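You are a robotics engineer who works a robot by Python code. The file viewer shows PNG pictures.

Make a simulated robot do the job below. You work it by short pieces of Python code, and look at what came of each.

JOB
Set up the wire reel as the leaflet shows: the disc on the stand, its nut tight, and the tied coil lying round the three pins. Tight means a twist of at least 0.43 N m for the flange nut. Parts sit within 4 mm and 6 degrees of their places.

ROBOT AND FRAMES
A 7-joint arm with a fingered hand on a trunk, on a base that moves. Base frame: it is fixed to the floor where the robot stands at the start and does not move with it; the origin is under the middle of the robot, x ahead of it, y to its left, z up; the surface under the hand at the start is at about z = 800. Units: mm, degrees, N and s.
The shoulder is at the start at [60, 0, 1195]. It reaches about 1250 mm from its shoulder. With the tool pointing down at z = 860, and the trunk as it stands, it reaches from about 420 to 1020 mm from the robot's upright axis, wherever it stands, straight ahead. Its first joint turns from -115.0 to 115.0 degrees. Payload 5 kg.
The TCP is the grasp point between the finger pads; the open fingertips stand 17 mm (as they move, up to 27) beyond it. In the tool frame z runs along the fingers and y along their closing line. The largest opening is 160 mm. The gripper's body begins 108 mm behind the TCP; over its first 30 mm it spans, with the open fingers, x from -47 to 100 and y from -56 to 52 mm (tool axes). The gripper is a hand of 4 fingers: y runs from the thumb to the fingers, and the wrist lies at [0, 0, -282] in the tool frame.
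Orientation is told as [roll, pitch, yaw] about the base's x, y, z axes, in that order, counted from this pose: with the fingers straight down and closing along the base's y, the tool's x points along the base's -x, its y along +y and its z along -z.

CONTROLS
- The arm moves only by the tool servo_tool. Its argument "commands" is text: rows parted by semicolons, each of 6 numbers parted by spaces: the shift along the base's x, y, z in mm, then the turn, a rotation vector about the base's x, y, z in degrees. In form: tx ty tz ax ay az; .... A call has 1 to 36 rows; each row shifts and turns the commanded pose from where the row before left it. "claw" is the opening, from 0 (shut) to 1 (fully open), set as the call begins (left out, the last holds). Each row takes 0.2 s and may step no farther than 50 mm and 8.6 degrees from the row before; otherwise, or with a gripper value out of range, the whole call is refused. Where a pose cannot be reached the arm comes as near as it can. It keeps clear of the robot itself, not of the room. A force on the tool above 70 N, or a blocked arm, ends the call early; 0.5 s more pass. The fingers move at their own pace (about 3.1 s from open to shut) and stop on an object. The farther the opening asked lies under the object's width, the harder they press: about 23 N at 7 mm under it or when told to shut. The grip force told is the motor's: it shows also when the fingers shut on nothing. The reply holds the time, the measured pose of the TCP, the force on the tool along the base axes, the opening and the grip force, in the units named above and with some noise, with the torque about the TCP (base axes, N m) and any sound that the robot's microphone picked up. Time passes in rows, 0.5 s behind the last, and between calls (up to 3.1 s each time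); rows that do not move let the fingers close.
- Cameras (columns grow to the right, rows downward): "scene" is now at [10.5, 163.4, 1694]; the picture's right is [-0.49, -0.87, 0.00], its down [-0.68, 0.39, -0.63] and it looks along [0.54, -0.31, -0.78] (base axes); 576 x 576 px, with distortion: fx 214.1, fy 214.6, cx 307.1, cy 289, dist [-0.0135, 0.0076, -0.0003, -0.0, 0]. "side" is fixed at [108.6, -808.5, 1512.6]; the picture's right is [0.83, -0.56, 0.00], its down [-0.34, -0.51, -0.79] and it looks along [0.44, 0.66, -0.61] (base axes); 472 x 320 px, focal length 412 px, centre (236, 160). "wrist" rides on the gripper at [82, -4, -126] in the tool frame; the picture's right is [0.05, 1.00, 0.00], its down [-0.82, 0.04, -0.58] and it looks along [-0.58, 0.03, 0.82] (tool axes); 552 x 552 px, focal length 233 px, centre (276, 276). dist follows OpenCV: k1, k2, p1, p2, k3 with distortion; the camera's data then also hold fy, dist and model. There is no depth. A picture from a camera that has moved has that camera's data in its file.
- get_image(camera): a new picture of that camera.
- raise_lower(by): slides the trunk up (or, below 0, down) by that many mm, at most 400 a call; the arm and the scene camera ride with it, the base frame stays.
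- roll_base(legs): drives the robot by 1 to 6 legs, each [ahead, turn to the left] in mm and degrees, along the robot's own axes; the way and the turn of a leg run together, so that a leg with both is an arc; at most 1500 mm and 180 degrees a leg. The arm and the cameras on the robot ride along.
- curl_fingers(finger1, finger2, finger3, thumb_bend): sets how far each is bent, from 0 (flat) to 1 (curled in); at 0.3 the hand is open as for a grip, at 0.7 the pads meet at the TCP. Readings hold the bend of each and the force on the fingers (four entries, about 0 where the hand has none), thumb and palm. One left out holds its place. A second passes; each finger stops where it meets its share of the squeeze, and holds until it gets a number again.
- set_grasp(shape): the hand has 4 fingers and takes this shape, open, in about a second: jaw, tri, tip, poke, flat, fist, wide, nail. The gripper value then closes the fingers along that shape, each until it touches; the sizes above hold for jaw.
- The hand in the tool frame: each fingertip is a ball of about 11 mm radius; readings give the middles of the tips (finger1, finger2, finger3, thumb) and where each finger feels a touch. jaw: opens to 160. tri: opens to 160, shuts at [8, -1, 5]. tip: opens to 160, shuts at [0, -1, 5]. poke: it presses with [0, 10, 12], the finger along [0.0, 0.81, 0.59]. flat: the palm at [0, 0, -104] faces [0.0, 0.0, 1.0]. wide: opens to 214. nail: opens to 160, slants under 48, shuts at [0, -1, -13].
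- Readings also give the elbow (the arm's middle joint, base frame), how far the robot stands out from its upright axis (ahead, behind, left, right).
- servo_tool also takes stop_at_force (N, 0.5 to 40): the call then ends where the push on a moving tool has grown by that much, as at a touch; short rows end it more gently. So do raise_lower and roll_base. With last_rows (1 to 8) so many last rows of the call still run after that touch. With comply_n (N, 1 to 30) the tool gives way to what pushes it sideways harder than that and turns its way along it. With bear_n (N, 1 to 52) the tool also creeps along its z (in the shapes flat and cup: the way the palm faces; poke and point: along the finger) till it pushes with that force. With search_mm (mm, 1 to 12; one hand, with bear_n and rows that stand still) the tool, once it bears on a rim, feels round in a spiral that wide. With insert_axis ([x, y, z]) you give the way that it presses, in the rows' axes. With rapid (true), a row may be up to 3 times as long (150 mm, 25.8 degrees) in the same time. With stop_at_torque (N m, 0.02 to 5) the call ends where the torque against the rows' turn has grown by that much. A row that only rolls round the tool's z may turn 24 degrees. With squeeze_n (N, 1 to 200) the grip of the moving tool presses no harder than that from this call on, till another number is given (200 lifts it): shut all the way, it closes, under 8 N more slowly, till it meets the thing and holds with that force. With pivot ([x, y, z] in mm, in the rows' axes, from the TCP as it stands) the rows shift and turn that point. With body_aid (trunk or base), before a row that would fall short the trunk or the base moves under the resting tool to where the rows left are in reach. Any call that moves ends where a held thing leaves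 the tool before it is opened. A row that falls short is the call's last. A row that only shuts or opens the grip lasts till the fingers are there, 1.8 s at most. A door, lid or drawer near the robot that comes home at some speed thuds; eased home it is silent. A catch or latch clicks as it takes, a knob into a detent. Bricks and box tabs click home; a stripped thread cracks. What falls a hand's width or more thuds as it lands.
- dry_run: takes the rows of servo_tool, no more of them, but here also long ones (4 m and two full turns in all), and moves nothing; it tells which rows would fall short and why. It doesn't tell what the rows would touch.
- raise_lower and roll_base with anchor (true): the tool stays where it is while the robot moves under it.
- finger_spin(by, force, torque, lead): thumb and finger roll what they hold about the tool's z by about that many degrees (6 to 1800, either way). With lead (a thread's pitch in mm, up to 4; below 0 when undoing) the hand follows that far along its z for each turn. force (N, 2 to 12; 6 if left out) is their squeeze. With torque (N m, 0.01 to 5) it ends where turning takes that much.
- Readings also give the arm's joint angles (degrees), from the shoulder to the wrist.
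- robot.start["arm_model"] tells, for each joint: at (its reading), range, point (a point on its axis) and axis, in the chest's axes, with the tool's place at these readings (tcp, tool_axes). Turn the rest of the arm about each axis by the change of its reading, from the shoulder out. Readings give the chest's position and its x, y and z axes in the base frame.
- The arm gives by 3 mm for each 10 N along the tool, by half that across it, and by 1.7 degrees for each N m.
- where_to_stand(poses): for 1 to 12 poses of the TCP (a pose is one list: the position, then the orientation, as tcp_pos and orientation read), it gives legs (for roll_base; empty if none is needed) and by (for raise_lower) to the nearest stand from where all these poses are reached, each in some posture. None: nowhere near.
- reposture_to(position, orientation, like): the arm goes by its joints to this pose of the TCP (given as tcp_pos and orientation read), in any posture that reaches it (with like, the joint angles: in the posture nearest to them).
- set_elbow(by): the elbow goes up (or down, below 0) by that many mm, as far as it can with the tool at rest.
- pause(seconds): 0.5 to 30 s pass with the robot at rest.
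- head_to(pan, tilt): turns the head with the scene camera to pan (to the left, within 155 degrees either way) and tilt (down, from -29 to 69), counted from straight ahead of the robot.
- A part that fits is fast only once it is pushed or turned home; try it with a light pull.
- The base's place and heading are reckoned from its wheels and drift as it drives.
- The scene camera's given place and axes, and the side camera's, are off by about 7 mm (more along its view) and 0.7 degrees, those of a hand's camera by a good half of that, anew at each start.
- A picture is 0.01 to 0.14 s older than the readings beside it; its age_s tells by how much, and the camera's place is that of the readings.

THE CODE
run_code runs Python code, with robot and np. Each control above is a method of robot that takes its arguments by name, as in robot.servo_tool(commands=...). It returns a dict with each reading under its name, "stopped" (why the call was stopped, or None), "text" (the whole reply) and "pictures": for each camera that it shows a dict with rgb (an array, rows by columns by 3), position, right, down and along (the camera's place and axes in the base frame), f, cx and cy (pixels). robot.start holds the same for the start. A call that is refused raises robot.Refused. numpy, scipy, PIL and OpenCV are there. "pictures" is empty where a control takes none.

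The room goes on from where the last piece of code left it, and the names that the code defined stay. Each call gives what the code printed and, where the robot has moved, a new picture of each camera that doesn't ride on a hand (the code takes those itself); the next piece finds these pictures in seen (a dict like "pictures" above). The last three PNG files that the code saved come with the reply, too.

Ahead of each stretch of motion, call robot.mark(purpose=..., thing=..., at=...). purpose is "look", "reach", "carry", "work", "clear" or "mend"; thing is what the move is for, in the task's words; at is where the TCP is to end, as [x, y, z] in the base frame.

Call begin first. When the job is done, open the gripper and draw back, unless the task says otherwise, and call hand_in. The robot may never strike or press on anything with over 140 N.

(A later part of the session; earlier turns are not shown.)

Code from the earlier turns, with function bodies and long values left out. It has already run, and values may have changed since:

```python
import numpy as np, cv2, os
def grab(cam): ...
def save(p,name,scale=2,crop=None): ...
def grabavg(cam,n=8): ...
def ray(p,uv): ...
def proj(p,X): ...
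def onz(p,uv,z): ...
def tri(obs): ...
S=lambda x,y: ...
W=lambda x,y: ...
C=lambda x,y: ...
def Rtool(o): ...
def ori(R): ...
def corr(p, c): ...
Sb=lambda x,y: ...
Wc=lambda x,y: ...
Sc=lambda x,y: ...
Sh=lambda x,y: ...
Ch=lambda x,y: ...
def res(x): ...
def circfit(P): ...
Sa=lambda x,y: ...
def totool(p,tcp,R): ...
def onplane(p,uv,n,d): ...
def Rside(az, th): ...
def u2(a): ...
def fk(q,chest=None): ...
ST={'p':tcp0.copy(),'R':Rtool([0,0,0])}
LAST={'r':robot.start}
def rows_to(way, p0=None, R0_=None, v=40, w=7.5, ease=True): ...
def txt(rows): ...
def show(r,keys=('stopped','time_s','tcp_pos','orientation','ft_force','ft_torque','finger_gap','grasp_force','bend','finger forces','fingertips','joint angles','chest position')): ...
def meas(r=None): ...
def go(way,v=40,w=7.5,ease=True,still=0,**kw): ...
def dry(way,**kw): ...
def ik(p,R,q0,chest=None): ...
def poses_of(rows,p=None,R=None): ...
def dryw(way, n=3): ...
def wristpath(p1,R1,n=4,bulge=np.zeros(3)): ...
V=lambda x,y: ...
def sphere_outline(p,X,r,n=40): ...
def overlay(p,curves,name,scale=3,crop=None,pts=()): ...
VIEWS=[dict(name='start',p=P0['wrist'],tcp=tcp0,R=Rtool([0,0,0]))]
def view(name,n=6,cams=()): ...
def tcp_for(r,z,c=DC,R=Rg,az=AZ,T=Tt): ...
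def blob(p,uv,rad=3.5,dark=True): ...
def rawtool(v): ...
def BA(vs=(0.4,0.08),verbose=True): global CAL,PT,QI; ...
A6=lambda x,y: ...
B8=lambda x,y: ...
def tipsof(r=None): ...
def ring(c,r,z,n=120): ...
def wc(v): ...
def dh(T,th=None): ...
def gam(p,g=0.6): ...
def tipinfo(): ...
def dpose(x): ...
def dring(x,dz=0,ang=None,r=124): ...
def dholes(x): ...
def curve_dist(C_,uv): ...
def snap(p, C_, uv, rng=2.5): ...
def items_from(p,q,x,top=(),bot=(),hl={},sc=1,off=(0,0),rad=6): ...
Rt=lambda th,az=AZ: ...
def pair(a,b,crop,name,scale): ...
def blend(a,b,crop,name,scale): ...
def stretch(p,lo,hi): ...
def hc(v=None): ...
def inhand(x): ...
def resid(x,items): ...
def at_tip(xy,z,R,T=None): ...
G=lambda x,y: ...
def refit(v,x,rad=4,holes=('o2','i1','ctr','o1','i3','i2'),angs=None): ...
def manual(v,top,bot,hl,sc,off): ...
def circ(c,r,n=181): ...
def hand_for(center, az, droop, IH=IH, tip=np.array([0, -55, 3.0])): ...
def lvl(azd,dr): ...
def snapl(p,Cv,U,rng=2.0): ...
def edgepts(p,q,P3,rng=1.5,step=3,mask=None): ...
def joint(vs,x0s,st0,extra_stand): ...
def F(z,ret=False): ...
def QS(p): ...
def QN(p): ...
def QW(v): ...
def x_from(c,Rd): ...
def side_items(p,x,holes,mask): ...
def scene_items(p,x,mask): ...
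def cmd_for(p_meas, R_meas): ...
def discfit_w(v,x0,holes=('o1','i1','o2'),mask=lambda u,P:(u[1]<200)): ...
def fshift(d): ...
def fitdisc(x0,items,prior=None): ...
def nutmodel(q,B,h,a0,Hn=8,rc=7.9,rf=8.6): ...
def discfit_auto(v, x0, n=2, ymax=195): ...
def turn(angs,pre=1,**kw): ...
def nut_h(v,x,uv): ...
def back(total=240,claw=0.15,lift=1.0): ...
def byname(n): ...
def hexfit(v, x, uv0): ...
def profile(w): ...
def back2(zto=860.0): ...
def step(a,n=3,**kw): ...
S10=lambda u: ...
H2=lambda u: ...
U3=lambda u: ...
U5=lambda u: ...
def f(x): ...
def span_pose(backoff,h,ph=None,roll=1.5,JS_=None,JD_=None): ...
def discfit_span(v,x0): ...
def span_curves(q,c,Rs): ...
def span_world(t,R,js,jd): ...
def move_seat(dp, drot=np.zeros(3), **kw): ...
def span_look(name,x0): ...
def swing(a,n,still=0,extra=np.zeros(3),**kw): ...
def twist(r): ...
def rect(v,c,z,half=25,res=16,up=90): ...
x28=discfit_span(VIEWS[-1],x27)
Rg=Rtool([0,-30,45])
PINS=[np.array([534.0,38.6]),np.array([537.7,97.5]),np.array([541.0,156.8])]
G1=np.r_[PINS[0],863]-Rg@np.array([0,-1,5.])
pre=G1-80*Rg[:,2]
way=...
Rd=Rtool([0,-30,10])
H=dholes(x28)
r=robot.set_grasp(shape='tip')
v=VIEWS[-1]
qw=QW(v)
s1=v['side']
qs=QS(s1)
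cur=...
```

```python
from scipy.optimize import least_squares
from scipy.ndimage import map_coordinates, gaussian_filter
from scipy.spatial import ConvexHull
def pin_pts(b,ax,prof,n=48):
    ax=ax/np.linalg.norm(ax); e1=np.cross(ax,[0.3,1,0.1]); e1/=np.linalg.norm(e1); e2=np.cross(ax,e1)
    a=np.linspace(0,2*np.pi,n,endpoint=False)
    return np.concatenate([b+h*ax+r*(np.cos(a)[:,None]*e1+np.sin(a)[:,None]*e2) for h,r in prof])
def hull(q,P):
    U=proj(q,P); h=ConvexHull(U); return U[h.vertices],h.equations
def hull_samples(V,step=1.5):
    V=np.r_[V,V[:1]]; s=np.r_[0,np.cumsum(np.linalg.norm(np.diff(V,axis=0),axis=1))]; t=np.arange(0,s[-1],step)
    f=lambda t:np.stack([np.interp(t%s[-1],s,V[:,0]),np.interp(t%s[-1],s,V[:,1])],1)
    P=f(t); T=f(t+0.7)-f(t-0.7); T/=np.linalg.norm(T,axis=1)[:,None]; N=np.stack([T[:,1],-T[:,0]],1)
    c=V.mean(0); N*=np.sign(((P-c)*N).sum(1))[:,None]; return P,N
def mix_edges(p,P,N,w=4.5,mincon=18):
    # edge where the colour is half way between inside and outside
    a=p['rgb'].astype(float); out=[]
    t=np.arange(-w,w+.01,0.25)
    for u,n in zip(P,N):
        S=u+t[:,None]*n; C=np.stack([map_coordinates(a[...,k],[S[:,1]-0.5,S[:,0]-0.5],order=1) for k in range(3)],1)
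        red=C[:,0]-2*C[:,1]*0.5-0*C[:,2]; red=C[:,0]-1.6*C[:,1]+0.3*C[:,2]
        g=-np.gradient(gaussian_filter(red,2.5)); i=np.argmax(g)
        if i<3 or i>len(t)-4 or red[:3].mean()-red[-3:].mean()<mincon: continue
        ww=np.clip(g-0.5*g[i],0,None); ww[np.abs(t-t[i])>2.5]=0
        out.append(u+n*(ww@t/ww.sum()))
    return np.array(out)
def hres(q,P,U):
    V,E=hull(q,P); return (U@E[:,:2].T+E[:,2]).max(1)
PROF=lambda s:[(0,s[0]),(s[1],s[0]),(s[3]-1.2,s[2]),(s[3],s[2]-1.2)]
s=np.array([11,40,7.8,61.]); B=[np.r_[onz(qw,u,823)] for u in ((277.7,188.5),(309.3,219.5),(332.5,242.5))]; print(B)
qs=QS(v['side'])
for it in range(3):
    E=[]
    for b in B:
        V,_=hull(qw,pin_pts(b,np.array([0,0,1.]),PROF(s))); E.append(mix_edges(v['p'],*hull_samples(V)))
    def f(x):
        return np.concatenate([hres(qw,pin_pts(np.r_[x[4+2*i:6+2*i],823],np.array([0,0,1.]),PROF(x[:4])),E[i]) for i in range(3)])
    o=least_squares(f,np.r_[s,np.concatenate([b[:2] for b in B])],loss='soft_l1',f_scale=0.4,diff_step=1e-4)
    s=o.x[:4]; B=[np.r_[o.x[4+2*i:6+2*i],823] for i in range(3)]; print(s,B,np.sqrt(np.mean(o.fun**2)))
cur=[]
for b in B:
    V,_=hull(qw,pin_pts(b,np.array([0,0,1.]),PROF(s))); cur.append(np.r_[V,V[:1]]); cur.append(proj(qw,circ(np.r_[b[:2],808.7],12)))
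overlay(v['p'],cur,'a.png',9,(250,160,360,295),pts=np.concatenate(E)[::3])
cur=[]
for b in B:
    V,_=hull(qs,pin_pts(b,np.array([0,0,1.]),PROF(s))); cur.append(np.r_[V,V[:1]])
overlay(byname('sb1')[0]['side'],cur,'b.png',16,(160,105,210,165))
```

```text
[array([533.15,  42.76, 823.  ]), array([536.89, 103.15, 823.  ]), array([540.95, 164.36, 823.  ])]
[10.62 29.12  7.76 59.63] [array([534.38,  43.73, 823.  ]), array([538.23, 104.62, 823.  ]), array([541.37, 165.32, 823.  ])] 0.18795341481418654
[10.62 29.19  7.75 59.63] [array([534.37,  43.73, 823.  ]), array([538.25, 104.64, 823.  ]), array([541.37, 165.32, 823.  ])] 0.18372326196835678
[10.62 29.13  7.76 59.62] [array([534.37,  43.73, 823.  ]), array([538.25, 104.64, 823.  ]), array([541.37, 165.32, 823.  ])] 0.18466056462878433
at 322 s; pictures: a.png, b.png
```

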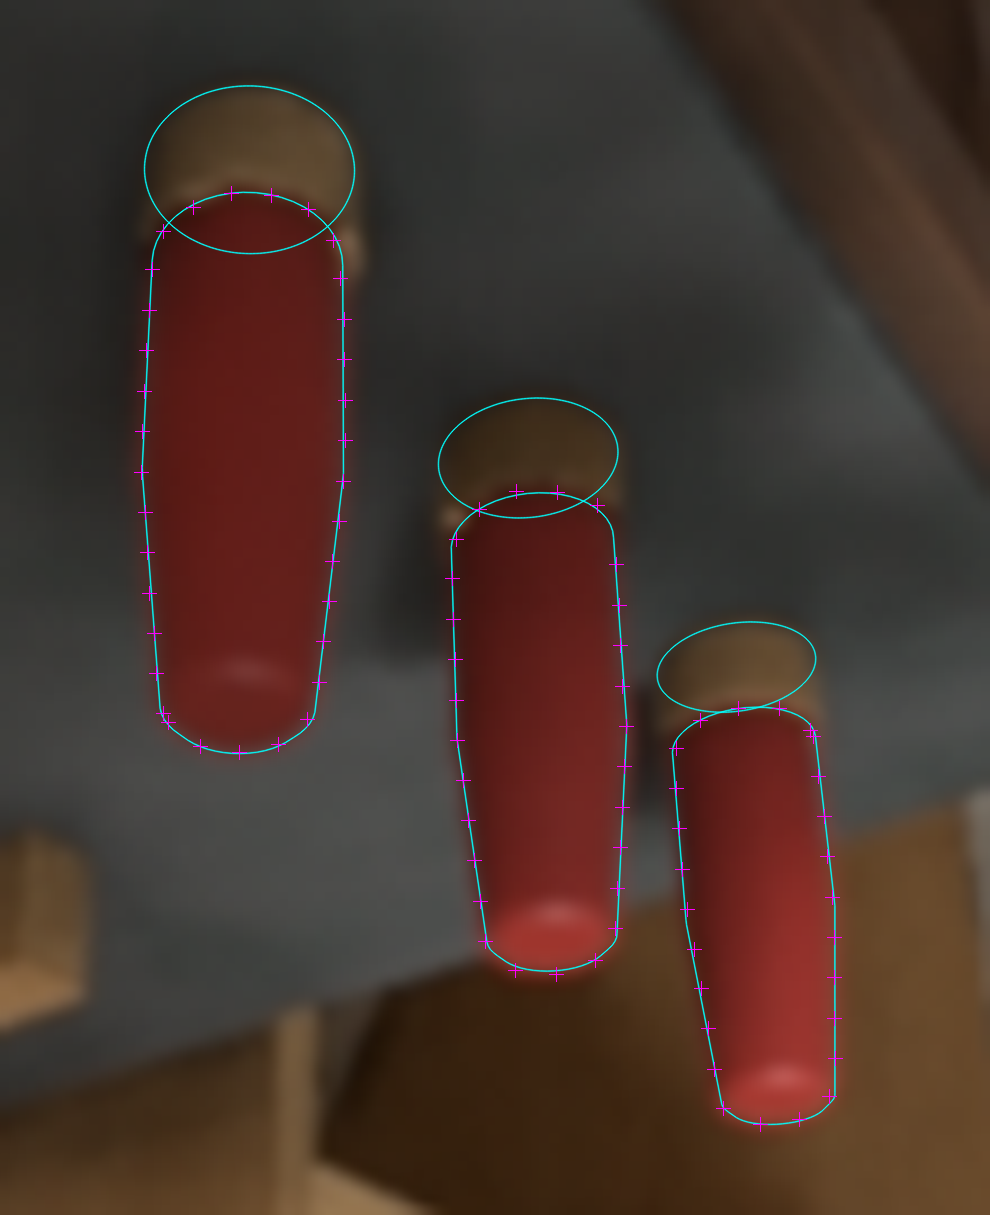

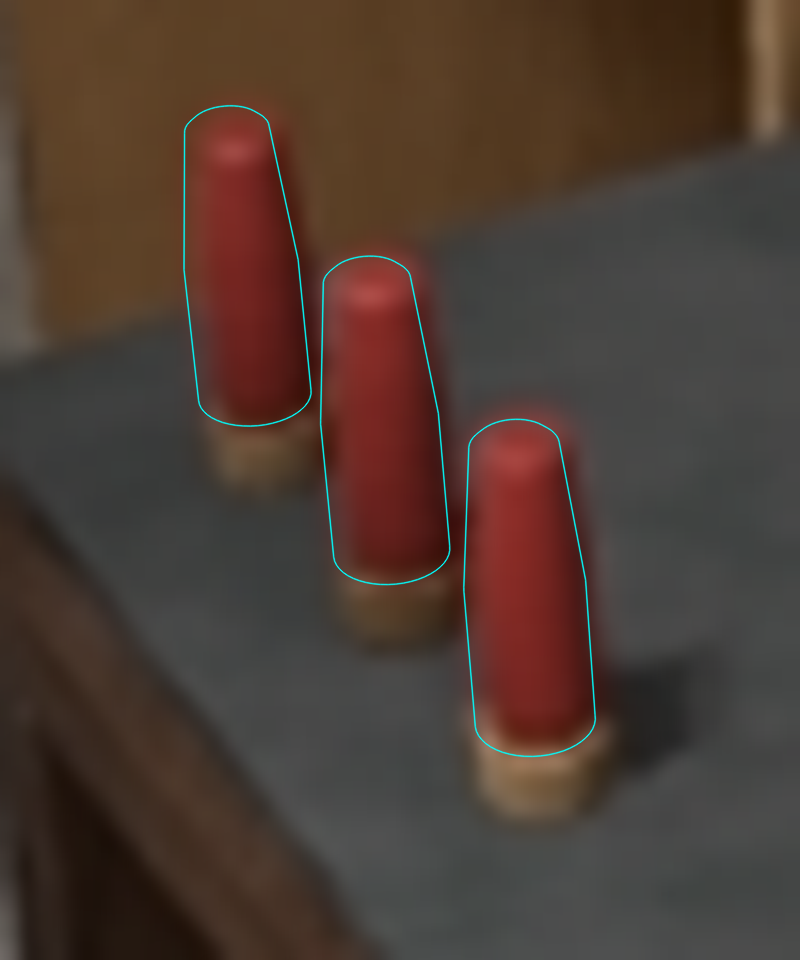

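```python
HG=34
G1=np.array([533.3,42.5,824+HG])-Rg@np.array([0,-1,5.])
robot.mark(purpose='reach',thing='first pin',at=list(np.round(G1)))
pc,Rc=cmd_for(G1,Rg)
r=go([(pc,Rc)],v=9,claw=0.28)
v=view('p1b',10); save(gam(v['p'],0.8),'a.png',2); save(gam(v['p'],0.8),'b.png',6,(220,170,340,340))
```

```text
stopped: None | time_s: 324.9 | tcp_pos: [530.1, 43.9, 862.6] | orientation: [0.1, -30.0, 45.2] | ft_force: [-0.1, -0.4, 0.3] | ft_torque: [0.01, 0.0, 0.04] | finger_gap: 46.0 | grasp_force: 0.2 | bend: [0.05, 0.6, 0.01, 0.58] | finger forces: [0.1, 0.0, 0.0, 0.1, 0.1, 0.0] | fingertips: [[29.5, 120.4, -9.2], [-0.1, 31.4, 6.3], [-30.3, 124.9, -15.3], [-0.2, -36.1, 4.1]] | joint angles: [-26.0, 45.0, -37.3, 143.3, -63.2, -52.3, -70.3] | chest position: [0.6, -0.2, 1195.6]
  extra {"joints allow a turn about the tool's z of": [360.0, -130.0]}
at 325 s; pictures: scene, side, a.png, b.png
```

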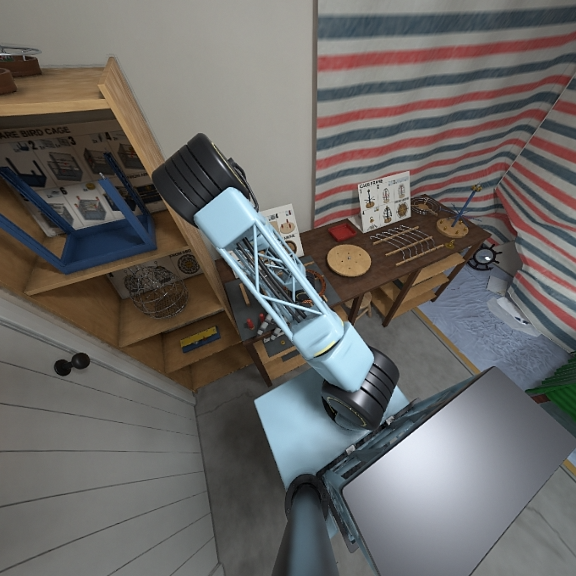

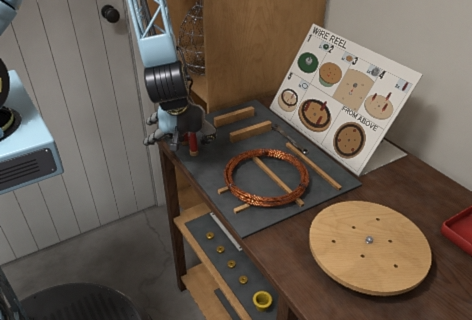

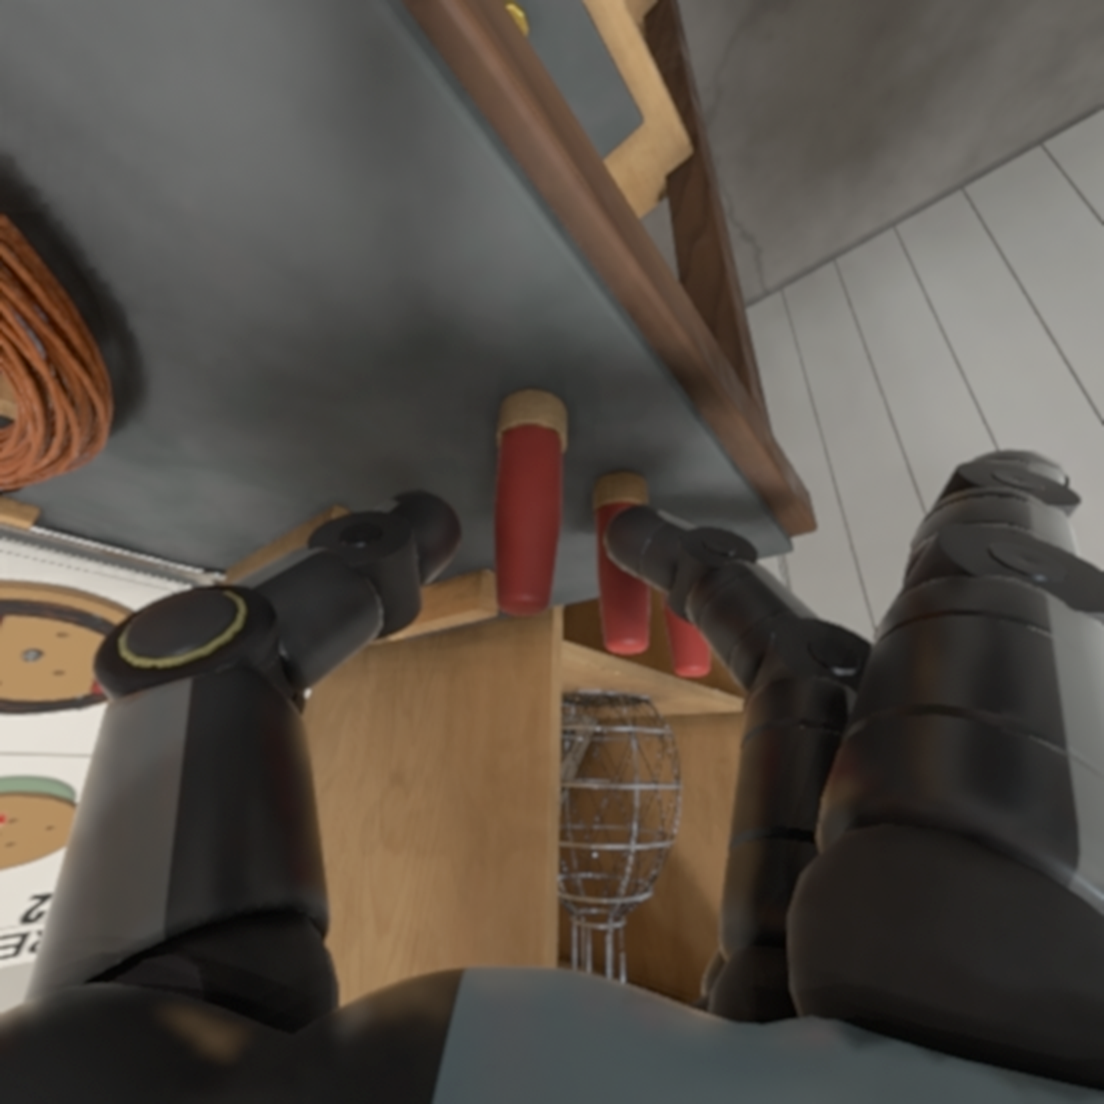

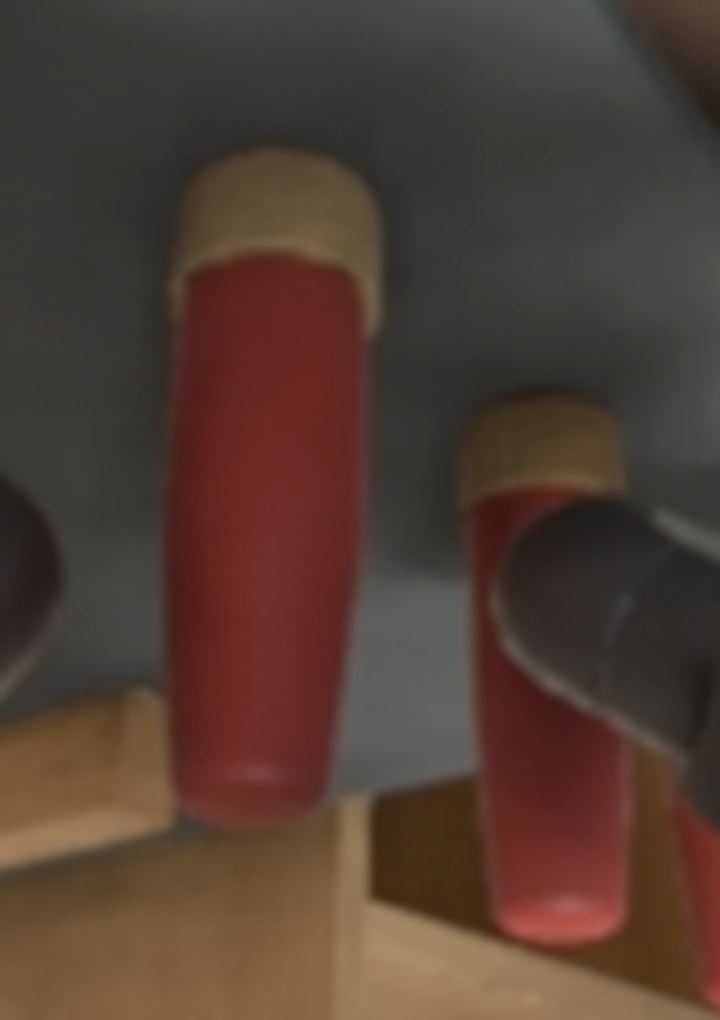

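```python
UP=np.array([0,0,1.])
def lum_edges(p,P,N,w=3.5,mincon=10,ch=lambda C:C[:,0]-0.8*C[:,2]):
    a=p['rgb'].astype(float); out=[]; t=np.arange(-w,w+.01,0.25)
    for u,n in zip(P,N):
        S=u+t[:,None]*n; C=np.stack([map_coordinates(a[...,k],[S[:,1]-0.5,S[:,0]-0.5],order=1) for k in range(3)],1)
        red=ch(C); g=-np.gradient(gaussian_filter(red,2.5)); i=np.argmax(g)
        if i<3 or i>len(t)-4 or red[:3].mean()-red[-3:].mean()<mincon: continue
        ww=np.clip(g-0.5*g[i],0,None); ww[np.abs(t-t[i])>2.5]=0
        out.append(u+n*(ww@t/ww.sum()))
    return np.array(out).reshape(-1,2)
va,vb=byname('p1a')[0],byname('p1b')[0]
items=[(va,0),(va,1),(va,2),(vb,0)]
x=np.r_[s,823,808.7,12,np.concatenate([b[:2] for b in B])]; x[7:9]=[533.3,42.5]
def pinP(x,i): return pin_pts(np.r_[x[7+2*i:9+2*i],x[4]],UP,PROF(x[:4]))
def holP(x,i): return pin_pts(np.r_[x[7+2*i:9+2*i],x[5]],UP,[(0,x[6]),(x[4]-x[5],x[6])])
for it in range(3):
    EE=[]
    for v,i in items:
        q=QW(v); V,_=hull(q,pinP(x,i)); E1=mix_edges(v['p'],*hull_samples(V))
        V,_=hull(q,holP(x,i)); P,N=hull_samples(V,1.0); k=(N[:,1]<0.1)&(P[:,1]<proj(q,np.r_[x[7+2*i:9+2*i],x[4]])[1]-5); E2=lum_edges(v['p'],P[k],N[k])
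        EE.append((q,i,E1,E2))
    f=lambda x:np.concatenate([np.r_[hres(q,pinP(x,i),E1),hres(q,holP(x,i),E2)] for q,i,E1,E2 in EE])
    o=least_squares(f,x,loss='soft_l1',f_scale=0.4,diff_step=1e-5); x=o.x; print(x,np.sqrt(np.mean(o.fun**2)))
q=QW(vb); cur=[]
for P in (pinP(x,0),holP(x,0)):
    V,_=hull(q,P); cur.append(np.r_[V,V[:1]])
T=[vb['tcp']+vb['R']@np.array(t) for t in vb['r']['fingertips']]
cur+=[sphere_outline(q,T[k],11) for k in (1,3)]
overlay(gam(vb['p'],0.8),cur,'a.png',7,(190,180,350,320))
xp=x.copy()
mid=(T[1]+T[3])/2; print('mid',mid,'pin',x[7:9],'off in tool',vb['R'].T@(np.r_[x[7:9],mid[2]]-mid))
```

```text
[ 10.49  29.1    7.55  58.79 824.86 810.62  11.62 533.27  42.36 536.98 102.83 540.17 162.94] 0.2886289231216739
[ 10.48  29.02   7.55  58.68 825.04 811.35  11.69 533.17  42.28 536.68 102.37 539.92 162.42] 0.31765607996398526
[ 10.48  29.04   7.54  58.69 825.02 811.35  11.7  533.19  42.29 536.7  102.4  539.92 162.44] 0.3170883800947485
mid [533.69  44.19 858.17] pin [533.19  42.29] off in tool [ 1.47 -0.98 -0.85]
at 325 s; pictures: a.png
```

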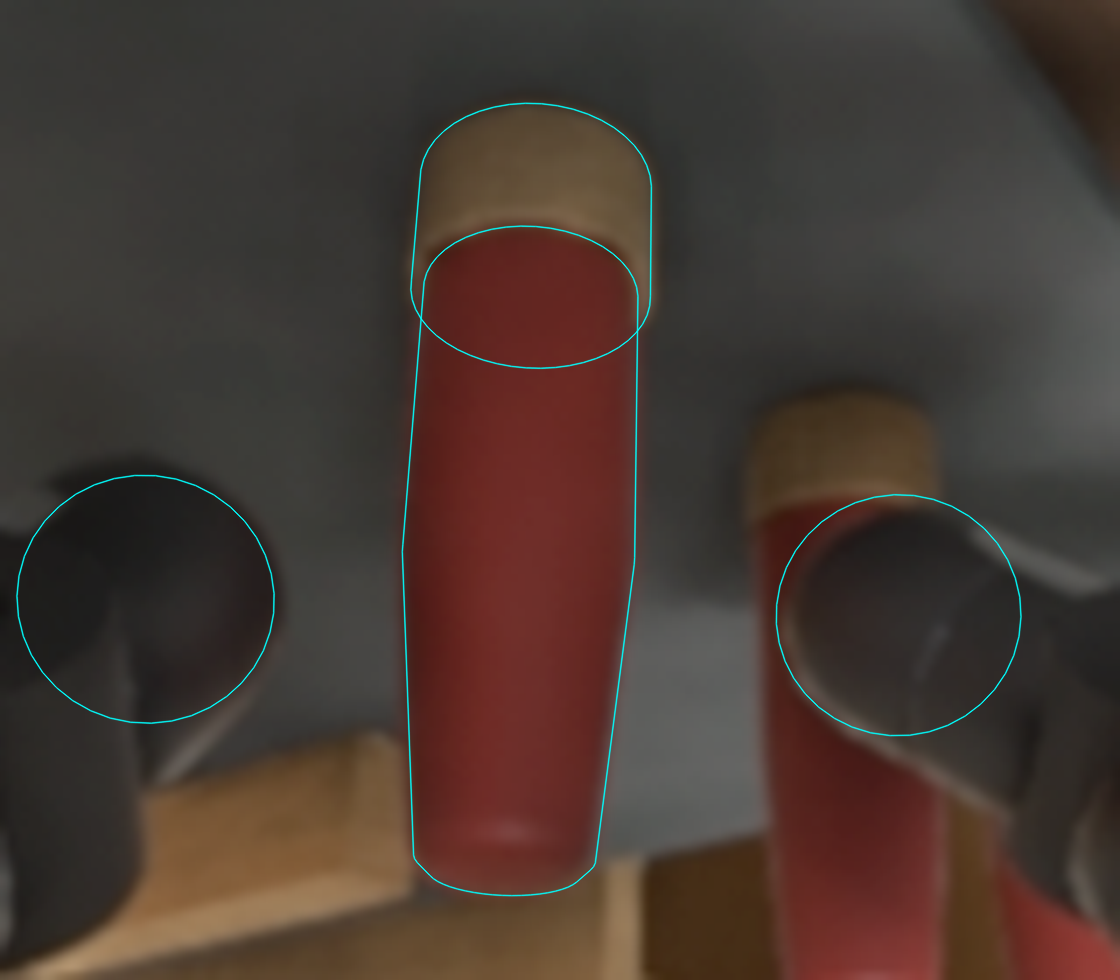

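```python
r=go([(ST['p']+[0.5,-1.7,0],None)],still=7,claw=0.0,squeeze_n=18)
v=view('p1c',10); save(gam(v['p'],0.8),'a.png',2)
def fitpin(v,b0,ax0,prior=None,n=3,name=None,crop=(200,150,350,330),extra=()):
    # the pin's foot (shoulder) and axis from its outline; prior: list of residual functions
    q=QW(v); ax0=ax0/np.linalg.norm(ax0); e1=np.cross(ax0,[0.3,1,0.1]); e1/=np.linalg.norm(e1); e2=np.cross(ax0,e1)
    T=[v['tcp']+v['R']@np.array(t) for t in v['r']['fingertips']]
    def un(y):
        a=ax0+np.radians(y[3])*e1+np.radians(y[4])*e2; return y[:3],a/np.linalg.norm(a)
    y=np.r_[b0,0,0]
    for it in range(n):
        V,_=hull(q,pin_pts(*un(y),PROF(xp[:4]))); P,N=hull_samples(V,1.0)
        k=np.ones(len(P),bool)
        for j in(1,3):
            c=proj(q,T[j]); rr=12*q['f']/np.linalg.norm(T[j]-q['position']); k&=np.linalg.norm(P-c,axis=1)>rr+4.5
        E=mix_edges(v['p'],P[k],N[k],w=6 if it==0 else 4.5)
        f=lambda y:np.r_[hres(q,pin_pts(*un(y),PROF(xp[:4])),E)/0.3/3,(prior(*un(y)) if prior else [])]
        o=least_squares(f,y,loss='soft_l1',f_scale=0.5,diff_step=None,x_scale=1.0,jac='3-point'); y=o.x
    b,a=un(y); sd=np.sqrt(np.diag(np.linalg.inv(o.jac.T@o.jac)))
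    print('pin foot',b,'axis(deg off up)',np.degrees(a[:2]),'sd',sd,'rms px',round(np.sqrt(np.mean(o.fun[:len(E)]**2))*0.9,2),len(E))
    if name:
        V,_=hull(q,pin_pts(b,a,PROF(xp[:4]))); overlay(gam(v['p'],0.8),[np.r_[V,V[:1]]]+list(extra),name,6,crop,pts=E[::4])
    return b,a
b,a=fitpin(v,np.array([533.2,42.3,825]),UP,prior=lambda b,a:[(b[2]-825)/0.2],name='b.png')
b,a=fitpin(vb,np.array([533.2,42.3,825]),UP,prior=lambda b,a:[(b[2]-825)/0.2])
```

```text
stopped: None | time_s: 327.0 | tcp_pos: [529.9, 40.2, 862.6] | orientation: [0.1, -30.0, 45.2] | ft_force: [0.9, 0.0, 0.7] | ft_torque: [-0.02, -0.04, -0.01] | finger_gap: 18.8 | grasp_force: 18.1 | bend: [0.14, 0.66, 0.14, 0.66] | finger forces: [0.0, 15.2, 0.1, 0.1, 15.5, 0.0] | fingertips: [[30.2, 110.4, -2.9], [-0.4, 18.0, 5.0], [-29.6, 110.2, -2.8], [-0.4, -20.2, 2.9]] | joint angles: [-26.3, 45.7, -37.9, 143.2, -63.2, -53.0, -70.1] | chest position: [-0.1, 0.6, 1196.6]
  extra {'mean force': [0.05, -0.26, 0.18], 'touch': [None, [0.2, 11.0, 6.6], None, [0.1, -9.9, 4.9]], "joints allow a turn about the tool's z of": [360.0, -130.0]}
pin foot [531.41  40.63 826.  ] axis(deg off up) [0.28 2.41] sd [0.25 0.26 0.34 0.85 1.62] rms px 0.23 162
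pin foot [533.46  42.5  824.9 ] axis(deg off up) [-0.43 -0.61] sd [0.23 0.22 0.22 0.54 0.94] rms px 0.23 231
at 327 s; pictures: scene, side, a.png, b.png
```

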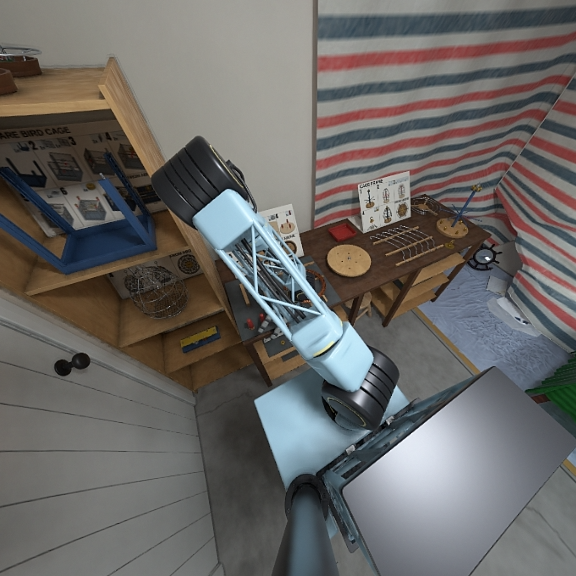

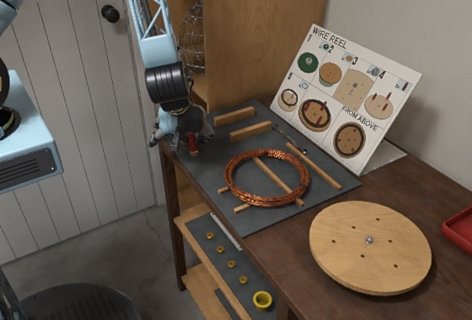

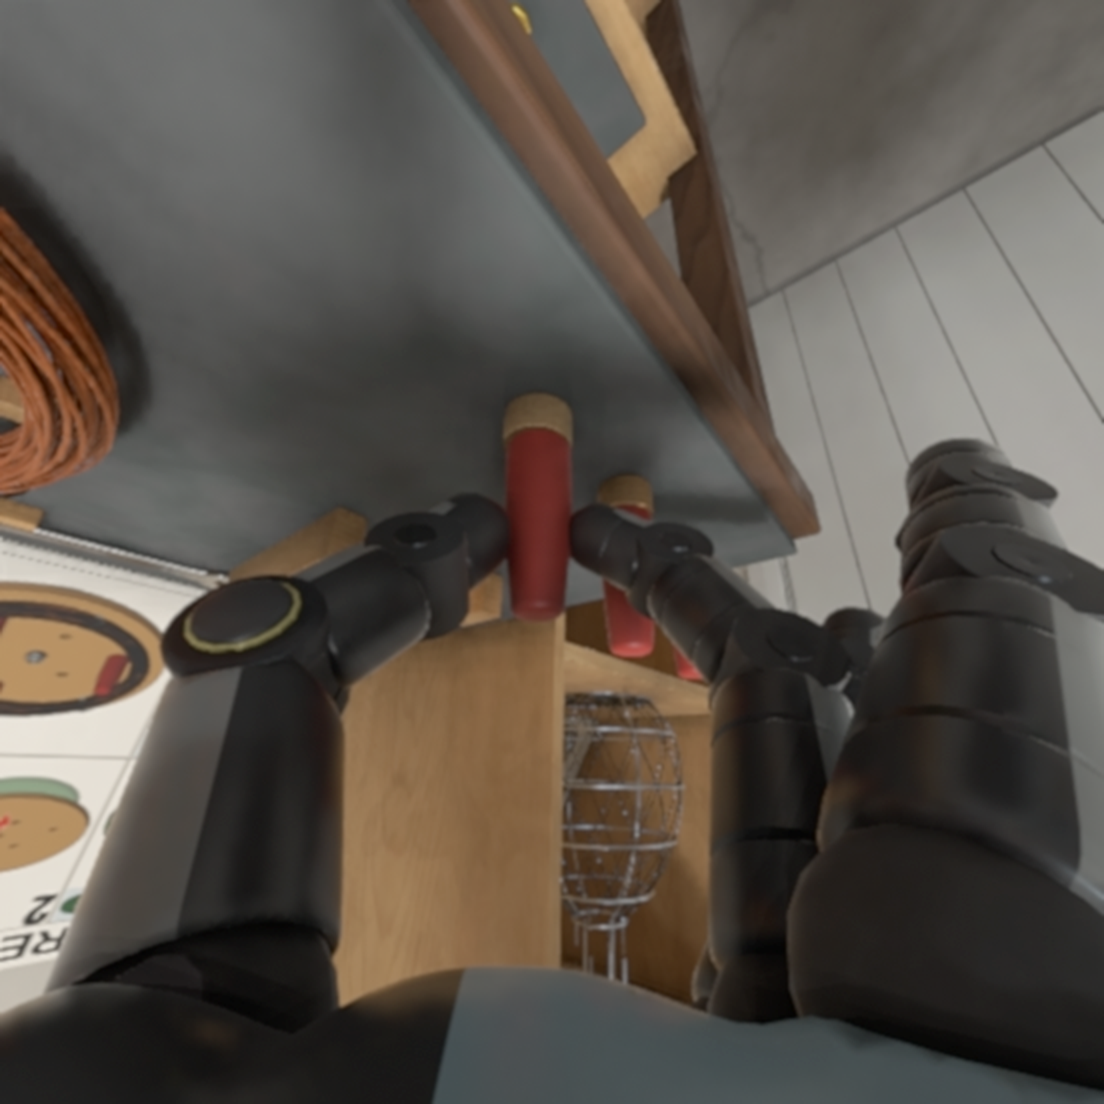

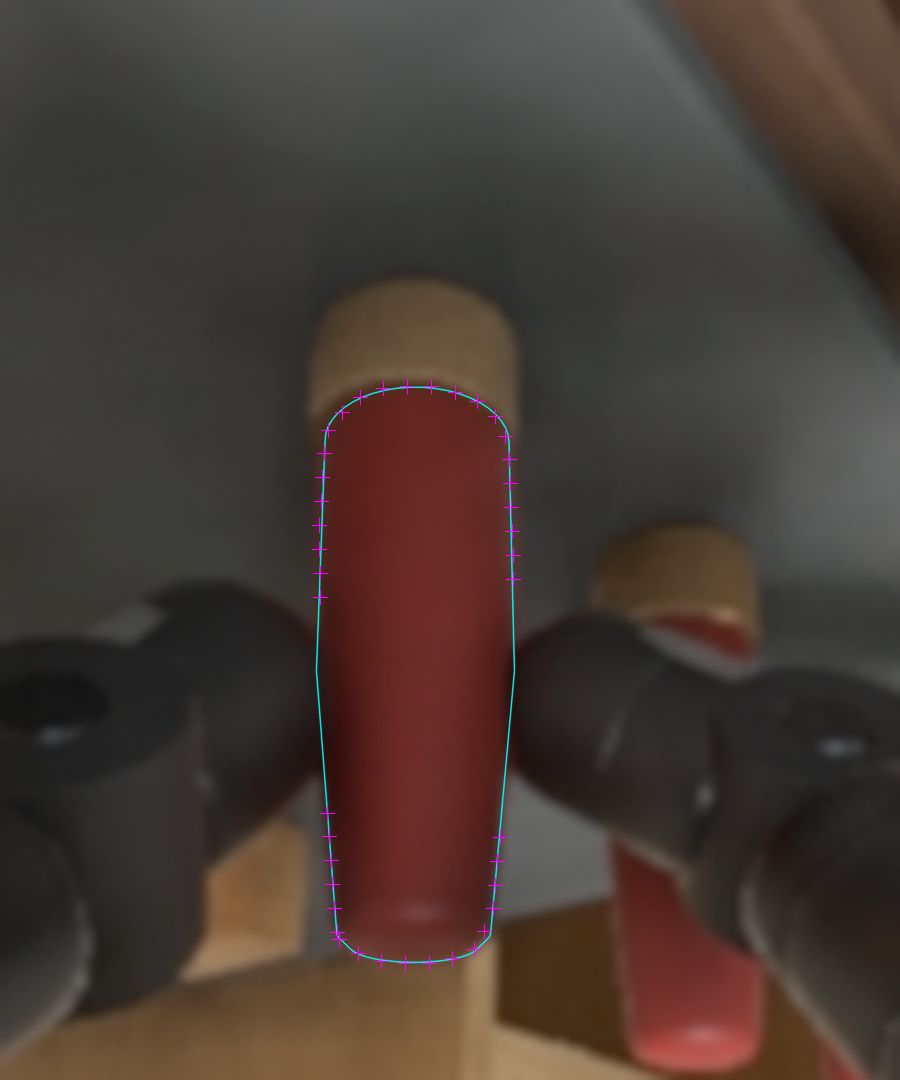

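```python
robot.mark(purpose='carry',thing='first pin',at=[733,-445,910])
r=go([(ST['p']+[0,0,30],None)],v=5,ease=False,stop_at_force=8)
v=view('p1d',14); save(gam(v['p'],0.8),'a.png',2); save(gam(v['p'],0.7),'b.png',12,(235,150,305,240))
```

```text
stopped: None | time_s: 328.6 | tcp_pos: [533.1, 41.9, 892.1] | orientation: [0.1, -30.0, 45.2] | ft_force: [-0.1, 0.4, -0.4] | ft_torque: [-0.01, -0.02, 0.01] | finger_gap: 18.3 | grasp_force: 18.1 | bend: [0.27, 0.66, 0.27, 0.66] | finger forces: [0.1, 15.4, 0.0, 0.0, 15.6, 0.1] | fingertips: [[29.5, 95.0, 4.5], [-0.4, 18.0, 5.0], [-30.6, 94.8, 6.1], [-0.4, -20.2, 2.9]] | joint angles: [-27.1, 40.6, -39.4, 143.9, -67.6, -50.0, -66.9] | chest position: [-0.3, 0.6, 1196.6]
  extra {'touch': [None, [0.9, 10.6, 6.0], None, [0.1, -10.4, 5.6]], "joints allow a turn about the tool's z of": [360.0, -130.0]}
at 329 s; pictures: scene, side, a.png, b.png
```

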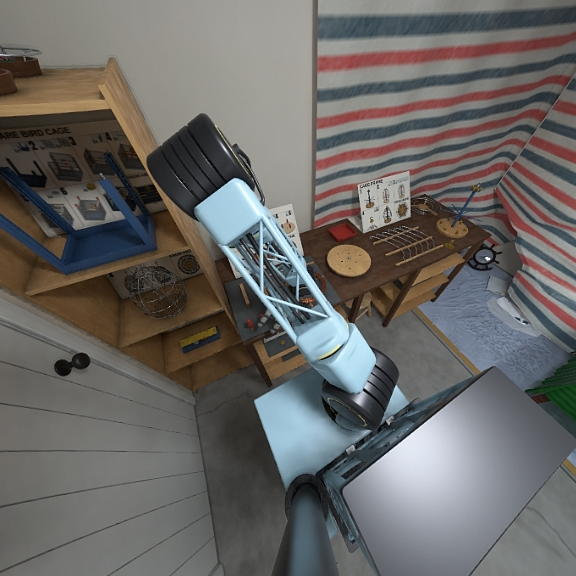

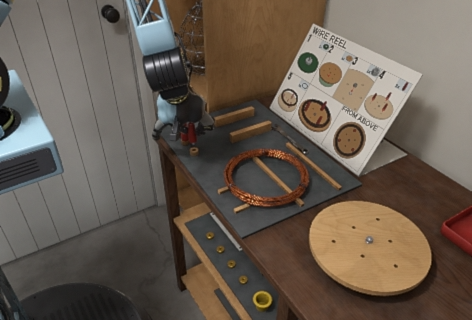

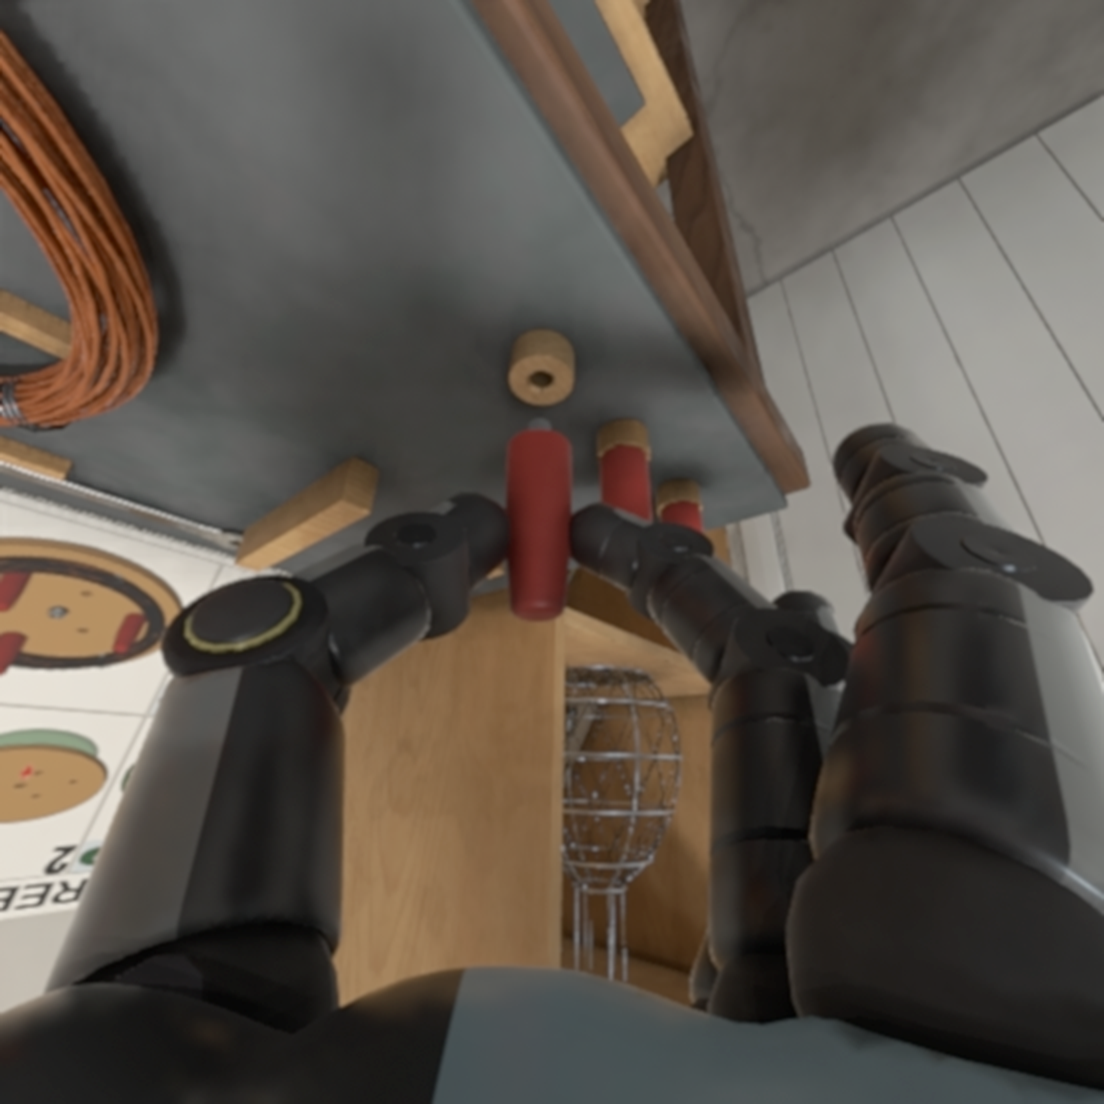

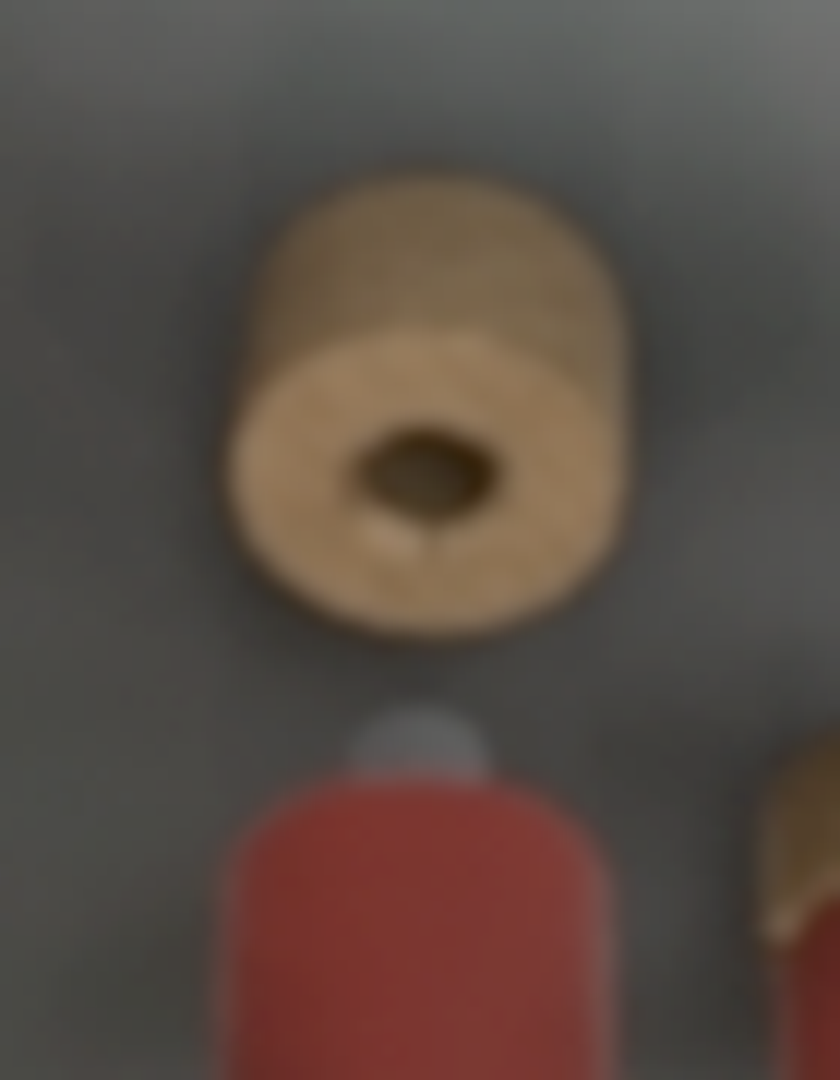

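```python
vd=VIEWS[-1]; q=QW(vd)
print('holder from this view',onz(q,(235+428/12,150+480/12),825))
bd,ad=fitpin(vd,np.array([534.6,42.3,855.5]),UP,prior=lambda b,a:list(np.degrees(a[:2])/0.7))
print('foot in tool',vd['R'].T@(bd-vd['tcp']),'axis in tool',vd['R'].T@ad)
bc,ac=fitpin(byname('p1c')[0],np.array([532,41,825]),UP,prior=lambda b,a:list(np.degrees(a[:2])/0.7))
vc=byname('p1c')[0]; print('foot in tool',vc['R'].T@(bc-vc['tcp']))
FT=vd['R'].T@(bd-vd['tcp']); AX=vd['R'].T@UP
H=dholes(x28); Rd=Rtool([0,-30,-45])
end=H['o3']+[0,0,27]-Rd@FT; print(end)
way=[(np.array([545,10,915.]),Rtool([0,-30,42])),(np.array([620,-170,938.]),Rtool([0,-30,5])),(np.array([715,-385,930.]),Rtool([0,-30,-36])),(end,Rd)]
print(dryw(way)['text'])
```

```text
holder from this view [534.27  41.9  825.  ]
pin foot [534.72  42.68 855.44] axis(deg off up) [-0.07  1.78] sd [0.25 0.25 0.26 0.43 0.83] rms px 0.22 161
foot in tool [16.86 -0.66 32.6 ] axis in tool [-0.52  0.02 -0.85]
pin foot [531.32  40.56 826.32] axis(deg off up) [-0.66  1.41] sd [0.24 0.25 0.33 0.69 1.32] rms px 0.22 161
foot in tool [17.05 -0.81 32.05]
[ 736.62 -442.6   906.88]
every row is in reach
fingertips at the last pose, as now bent (base frame): [[788.0, -360.0, 888.0], [753.0, -433.0, 903.0], [825.0, -397.0, 918.0], [725.0, -459.0, 904.0]]
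every row is in reach
fingertips at the last pose, as now bent (base frame): [[788.0, -360.0, 888.0], [753.0, -433.0, 903.0], [825.0, -397.0, 918.0], [725.0, -459.0, 904.0]]
at 329 s; pictures: scene, side
```

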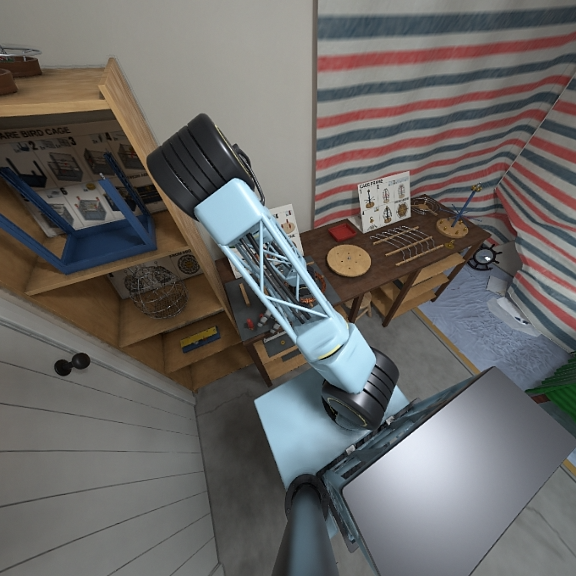

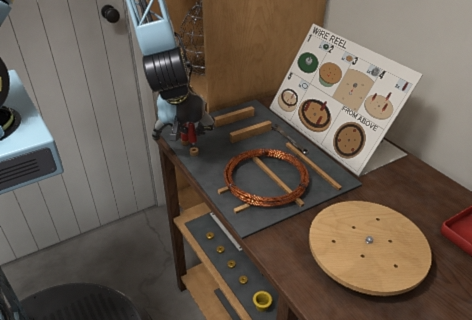

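```python
robot.mark(purpose='carry',thing='first pin',at=list(np.round(end)))
r=go(way,v=38)
v=view('p1e',14,('side',)); save(gam(v['p'],0.8),'a.png',2); save(gam(v['p'],0.8),'b.png',12,(235,150,305,240)); save(v['side'],'c.png',6,(300,170,440,300))
```

```text
stopped: None | time_s: 332.4 | tcp_pos: [738.9, -447.0, 903.0] | orientation: [0.0, -30.1, -44.6] | ft_force: [0.6, 0.0, 0.1] | ft_torque: [0.02, -0.03, 0.01] | finger_gap: 18.3 | grasp_force: 18.0 | bend: [0.27, 0.66, 0.27, 0.66] | finger forces: [0.1, 15.4, 0.1, 0.0, 15.4, 0.0] | fingertips: [[29.7, 94.3, 5.4], [-0.4, 18.0, 5.0], [-30.6, 94.8, 6.1], [-0.4, -20.2, 2.9]] | joint angles: [0.2, 55.9, -43.3, 101.0, -92.0, -22.0, 33.9] | chest position: [0.6, -0.1, 1197.8]
  extra {'touch': [None, [0.9, 10.7, 5.4], None, [0.0, -11.1, 5.3]], "joints allow a turn about the tool's z of": [130.0, -260.0]}
at 332 s; pictures: scene, side, a.png, b.png, c.png
```

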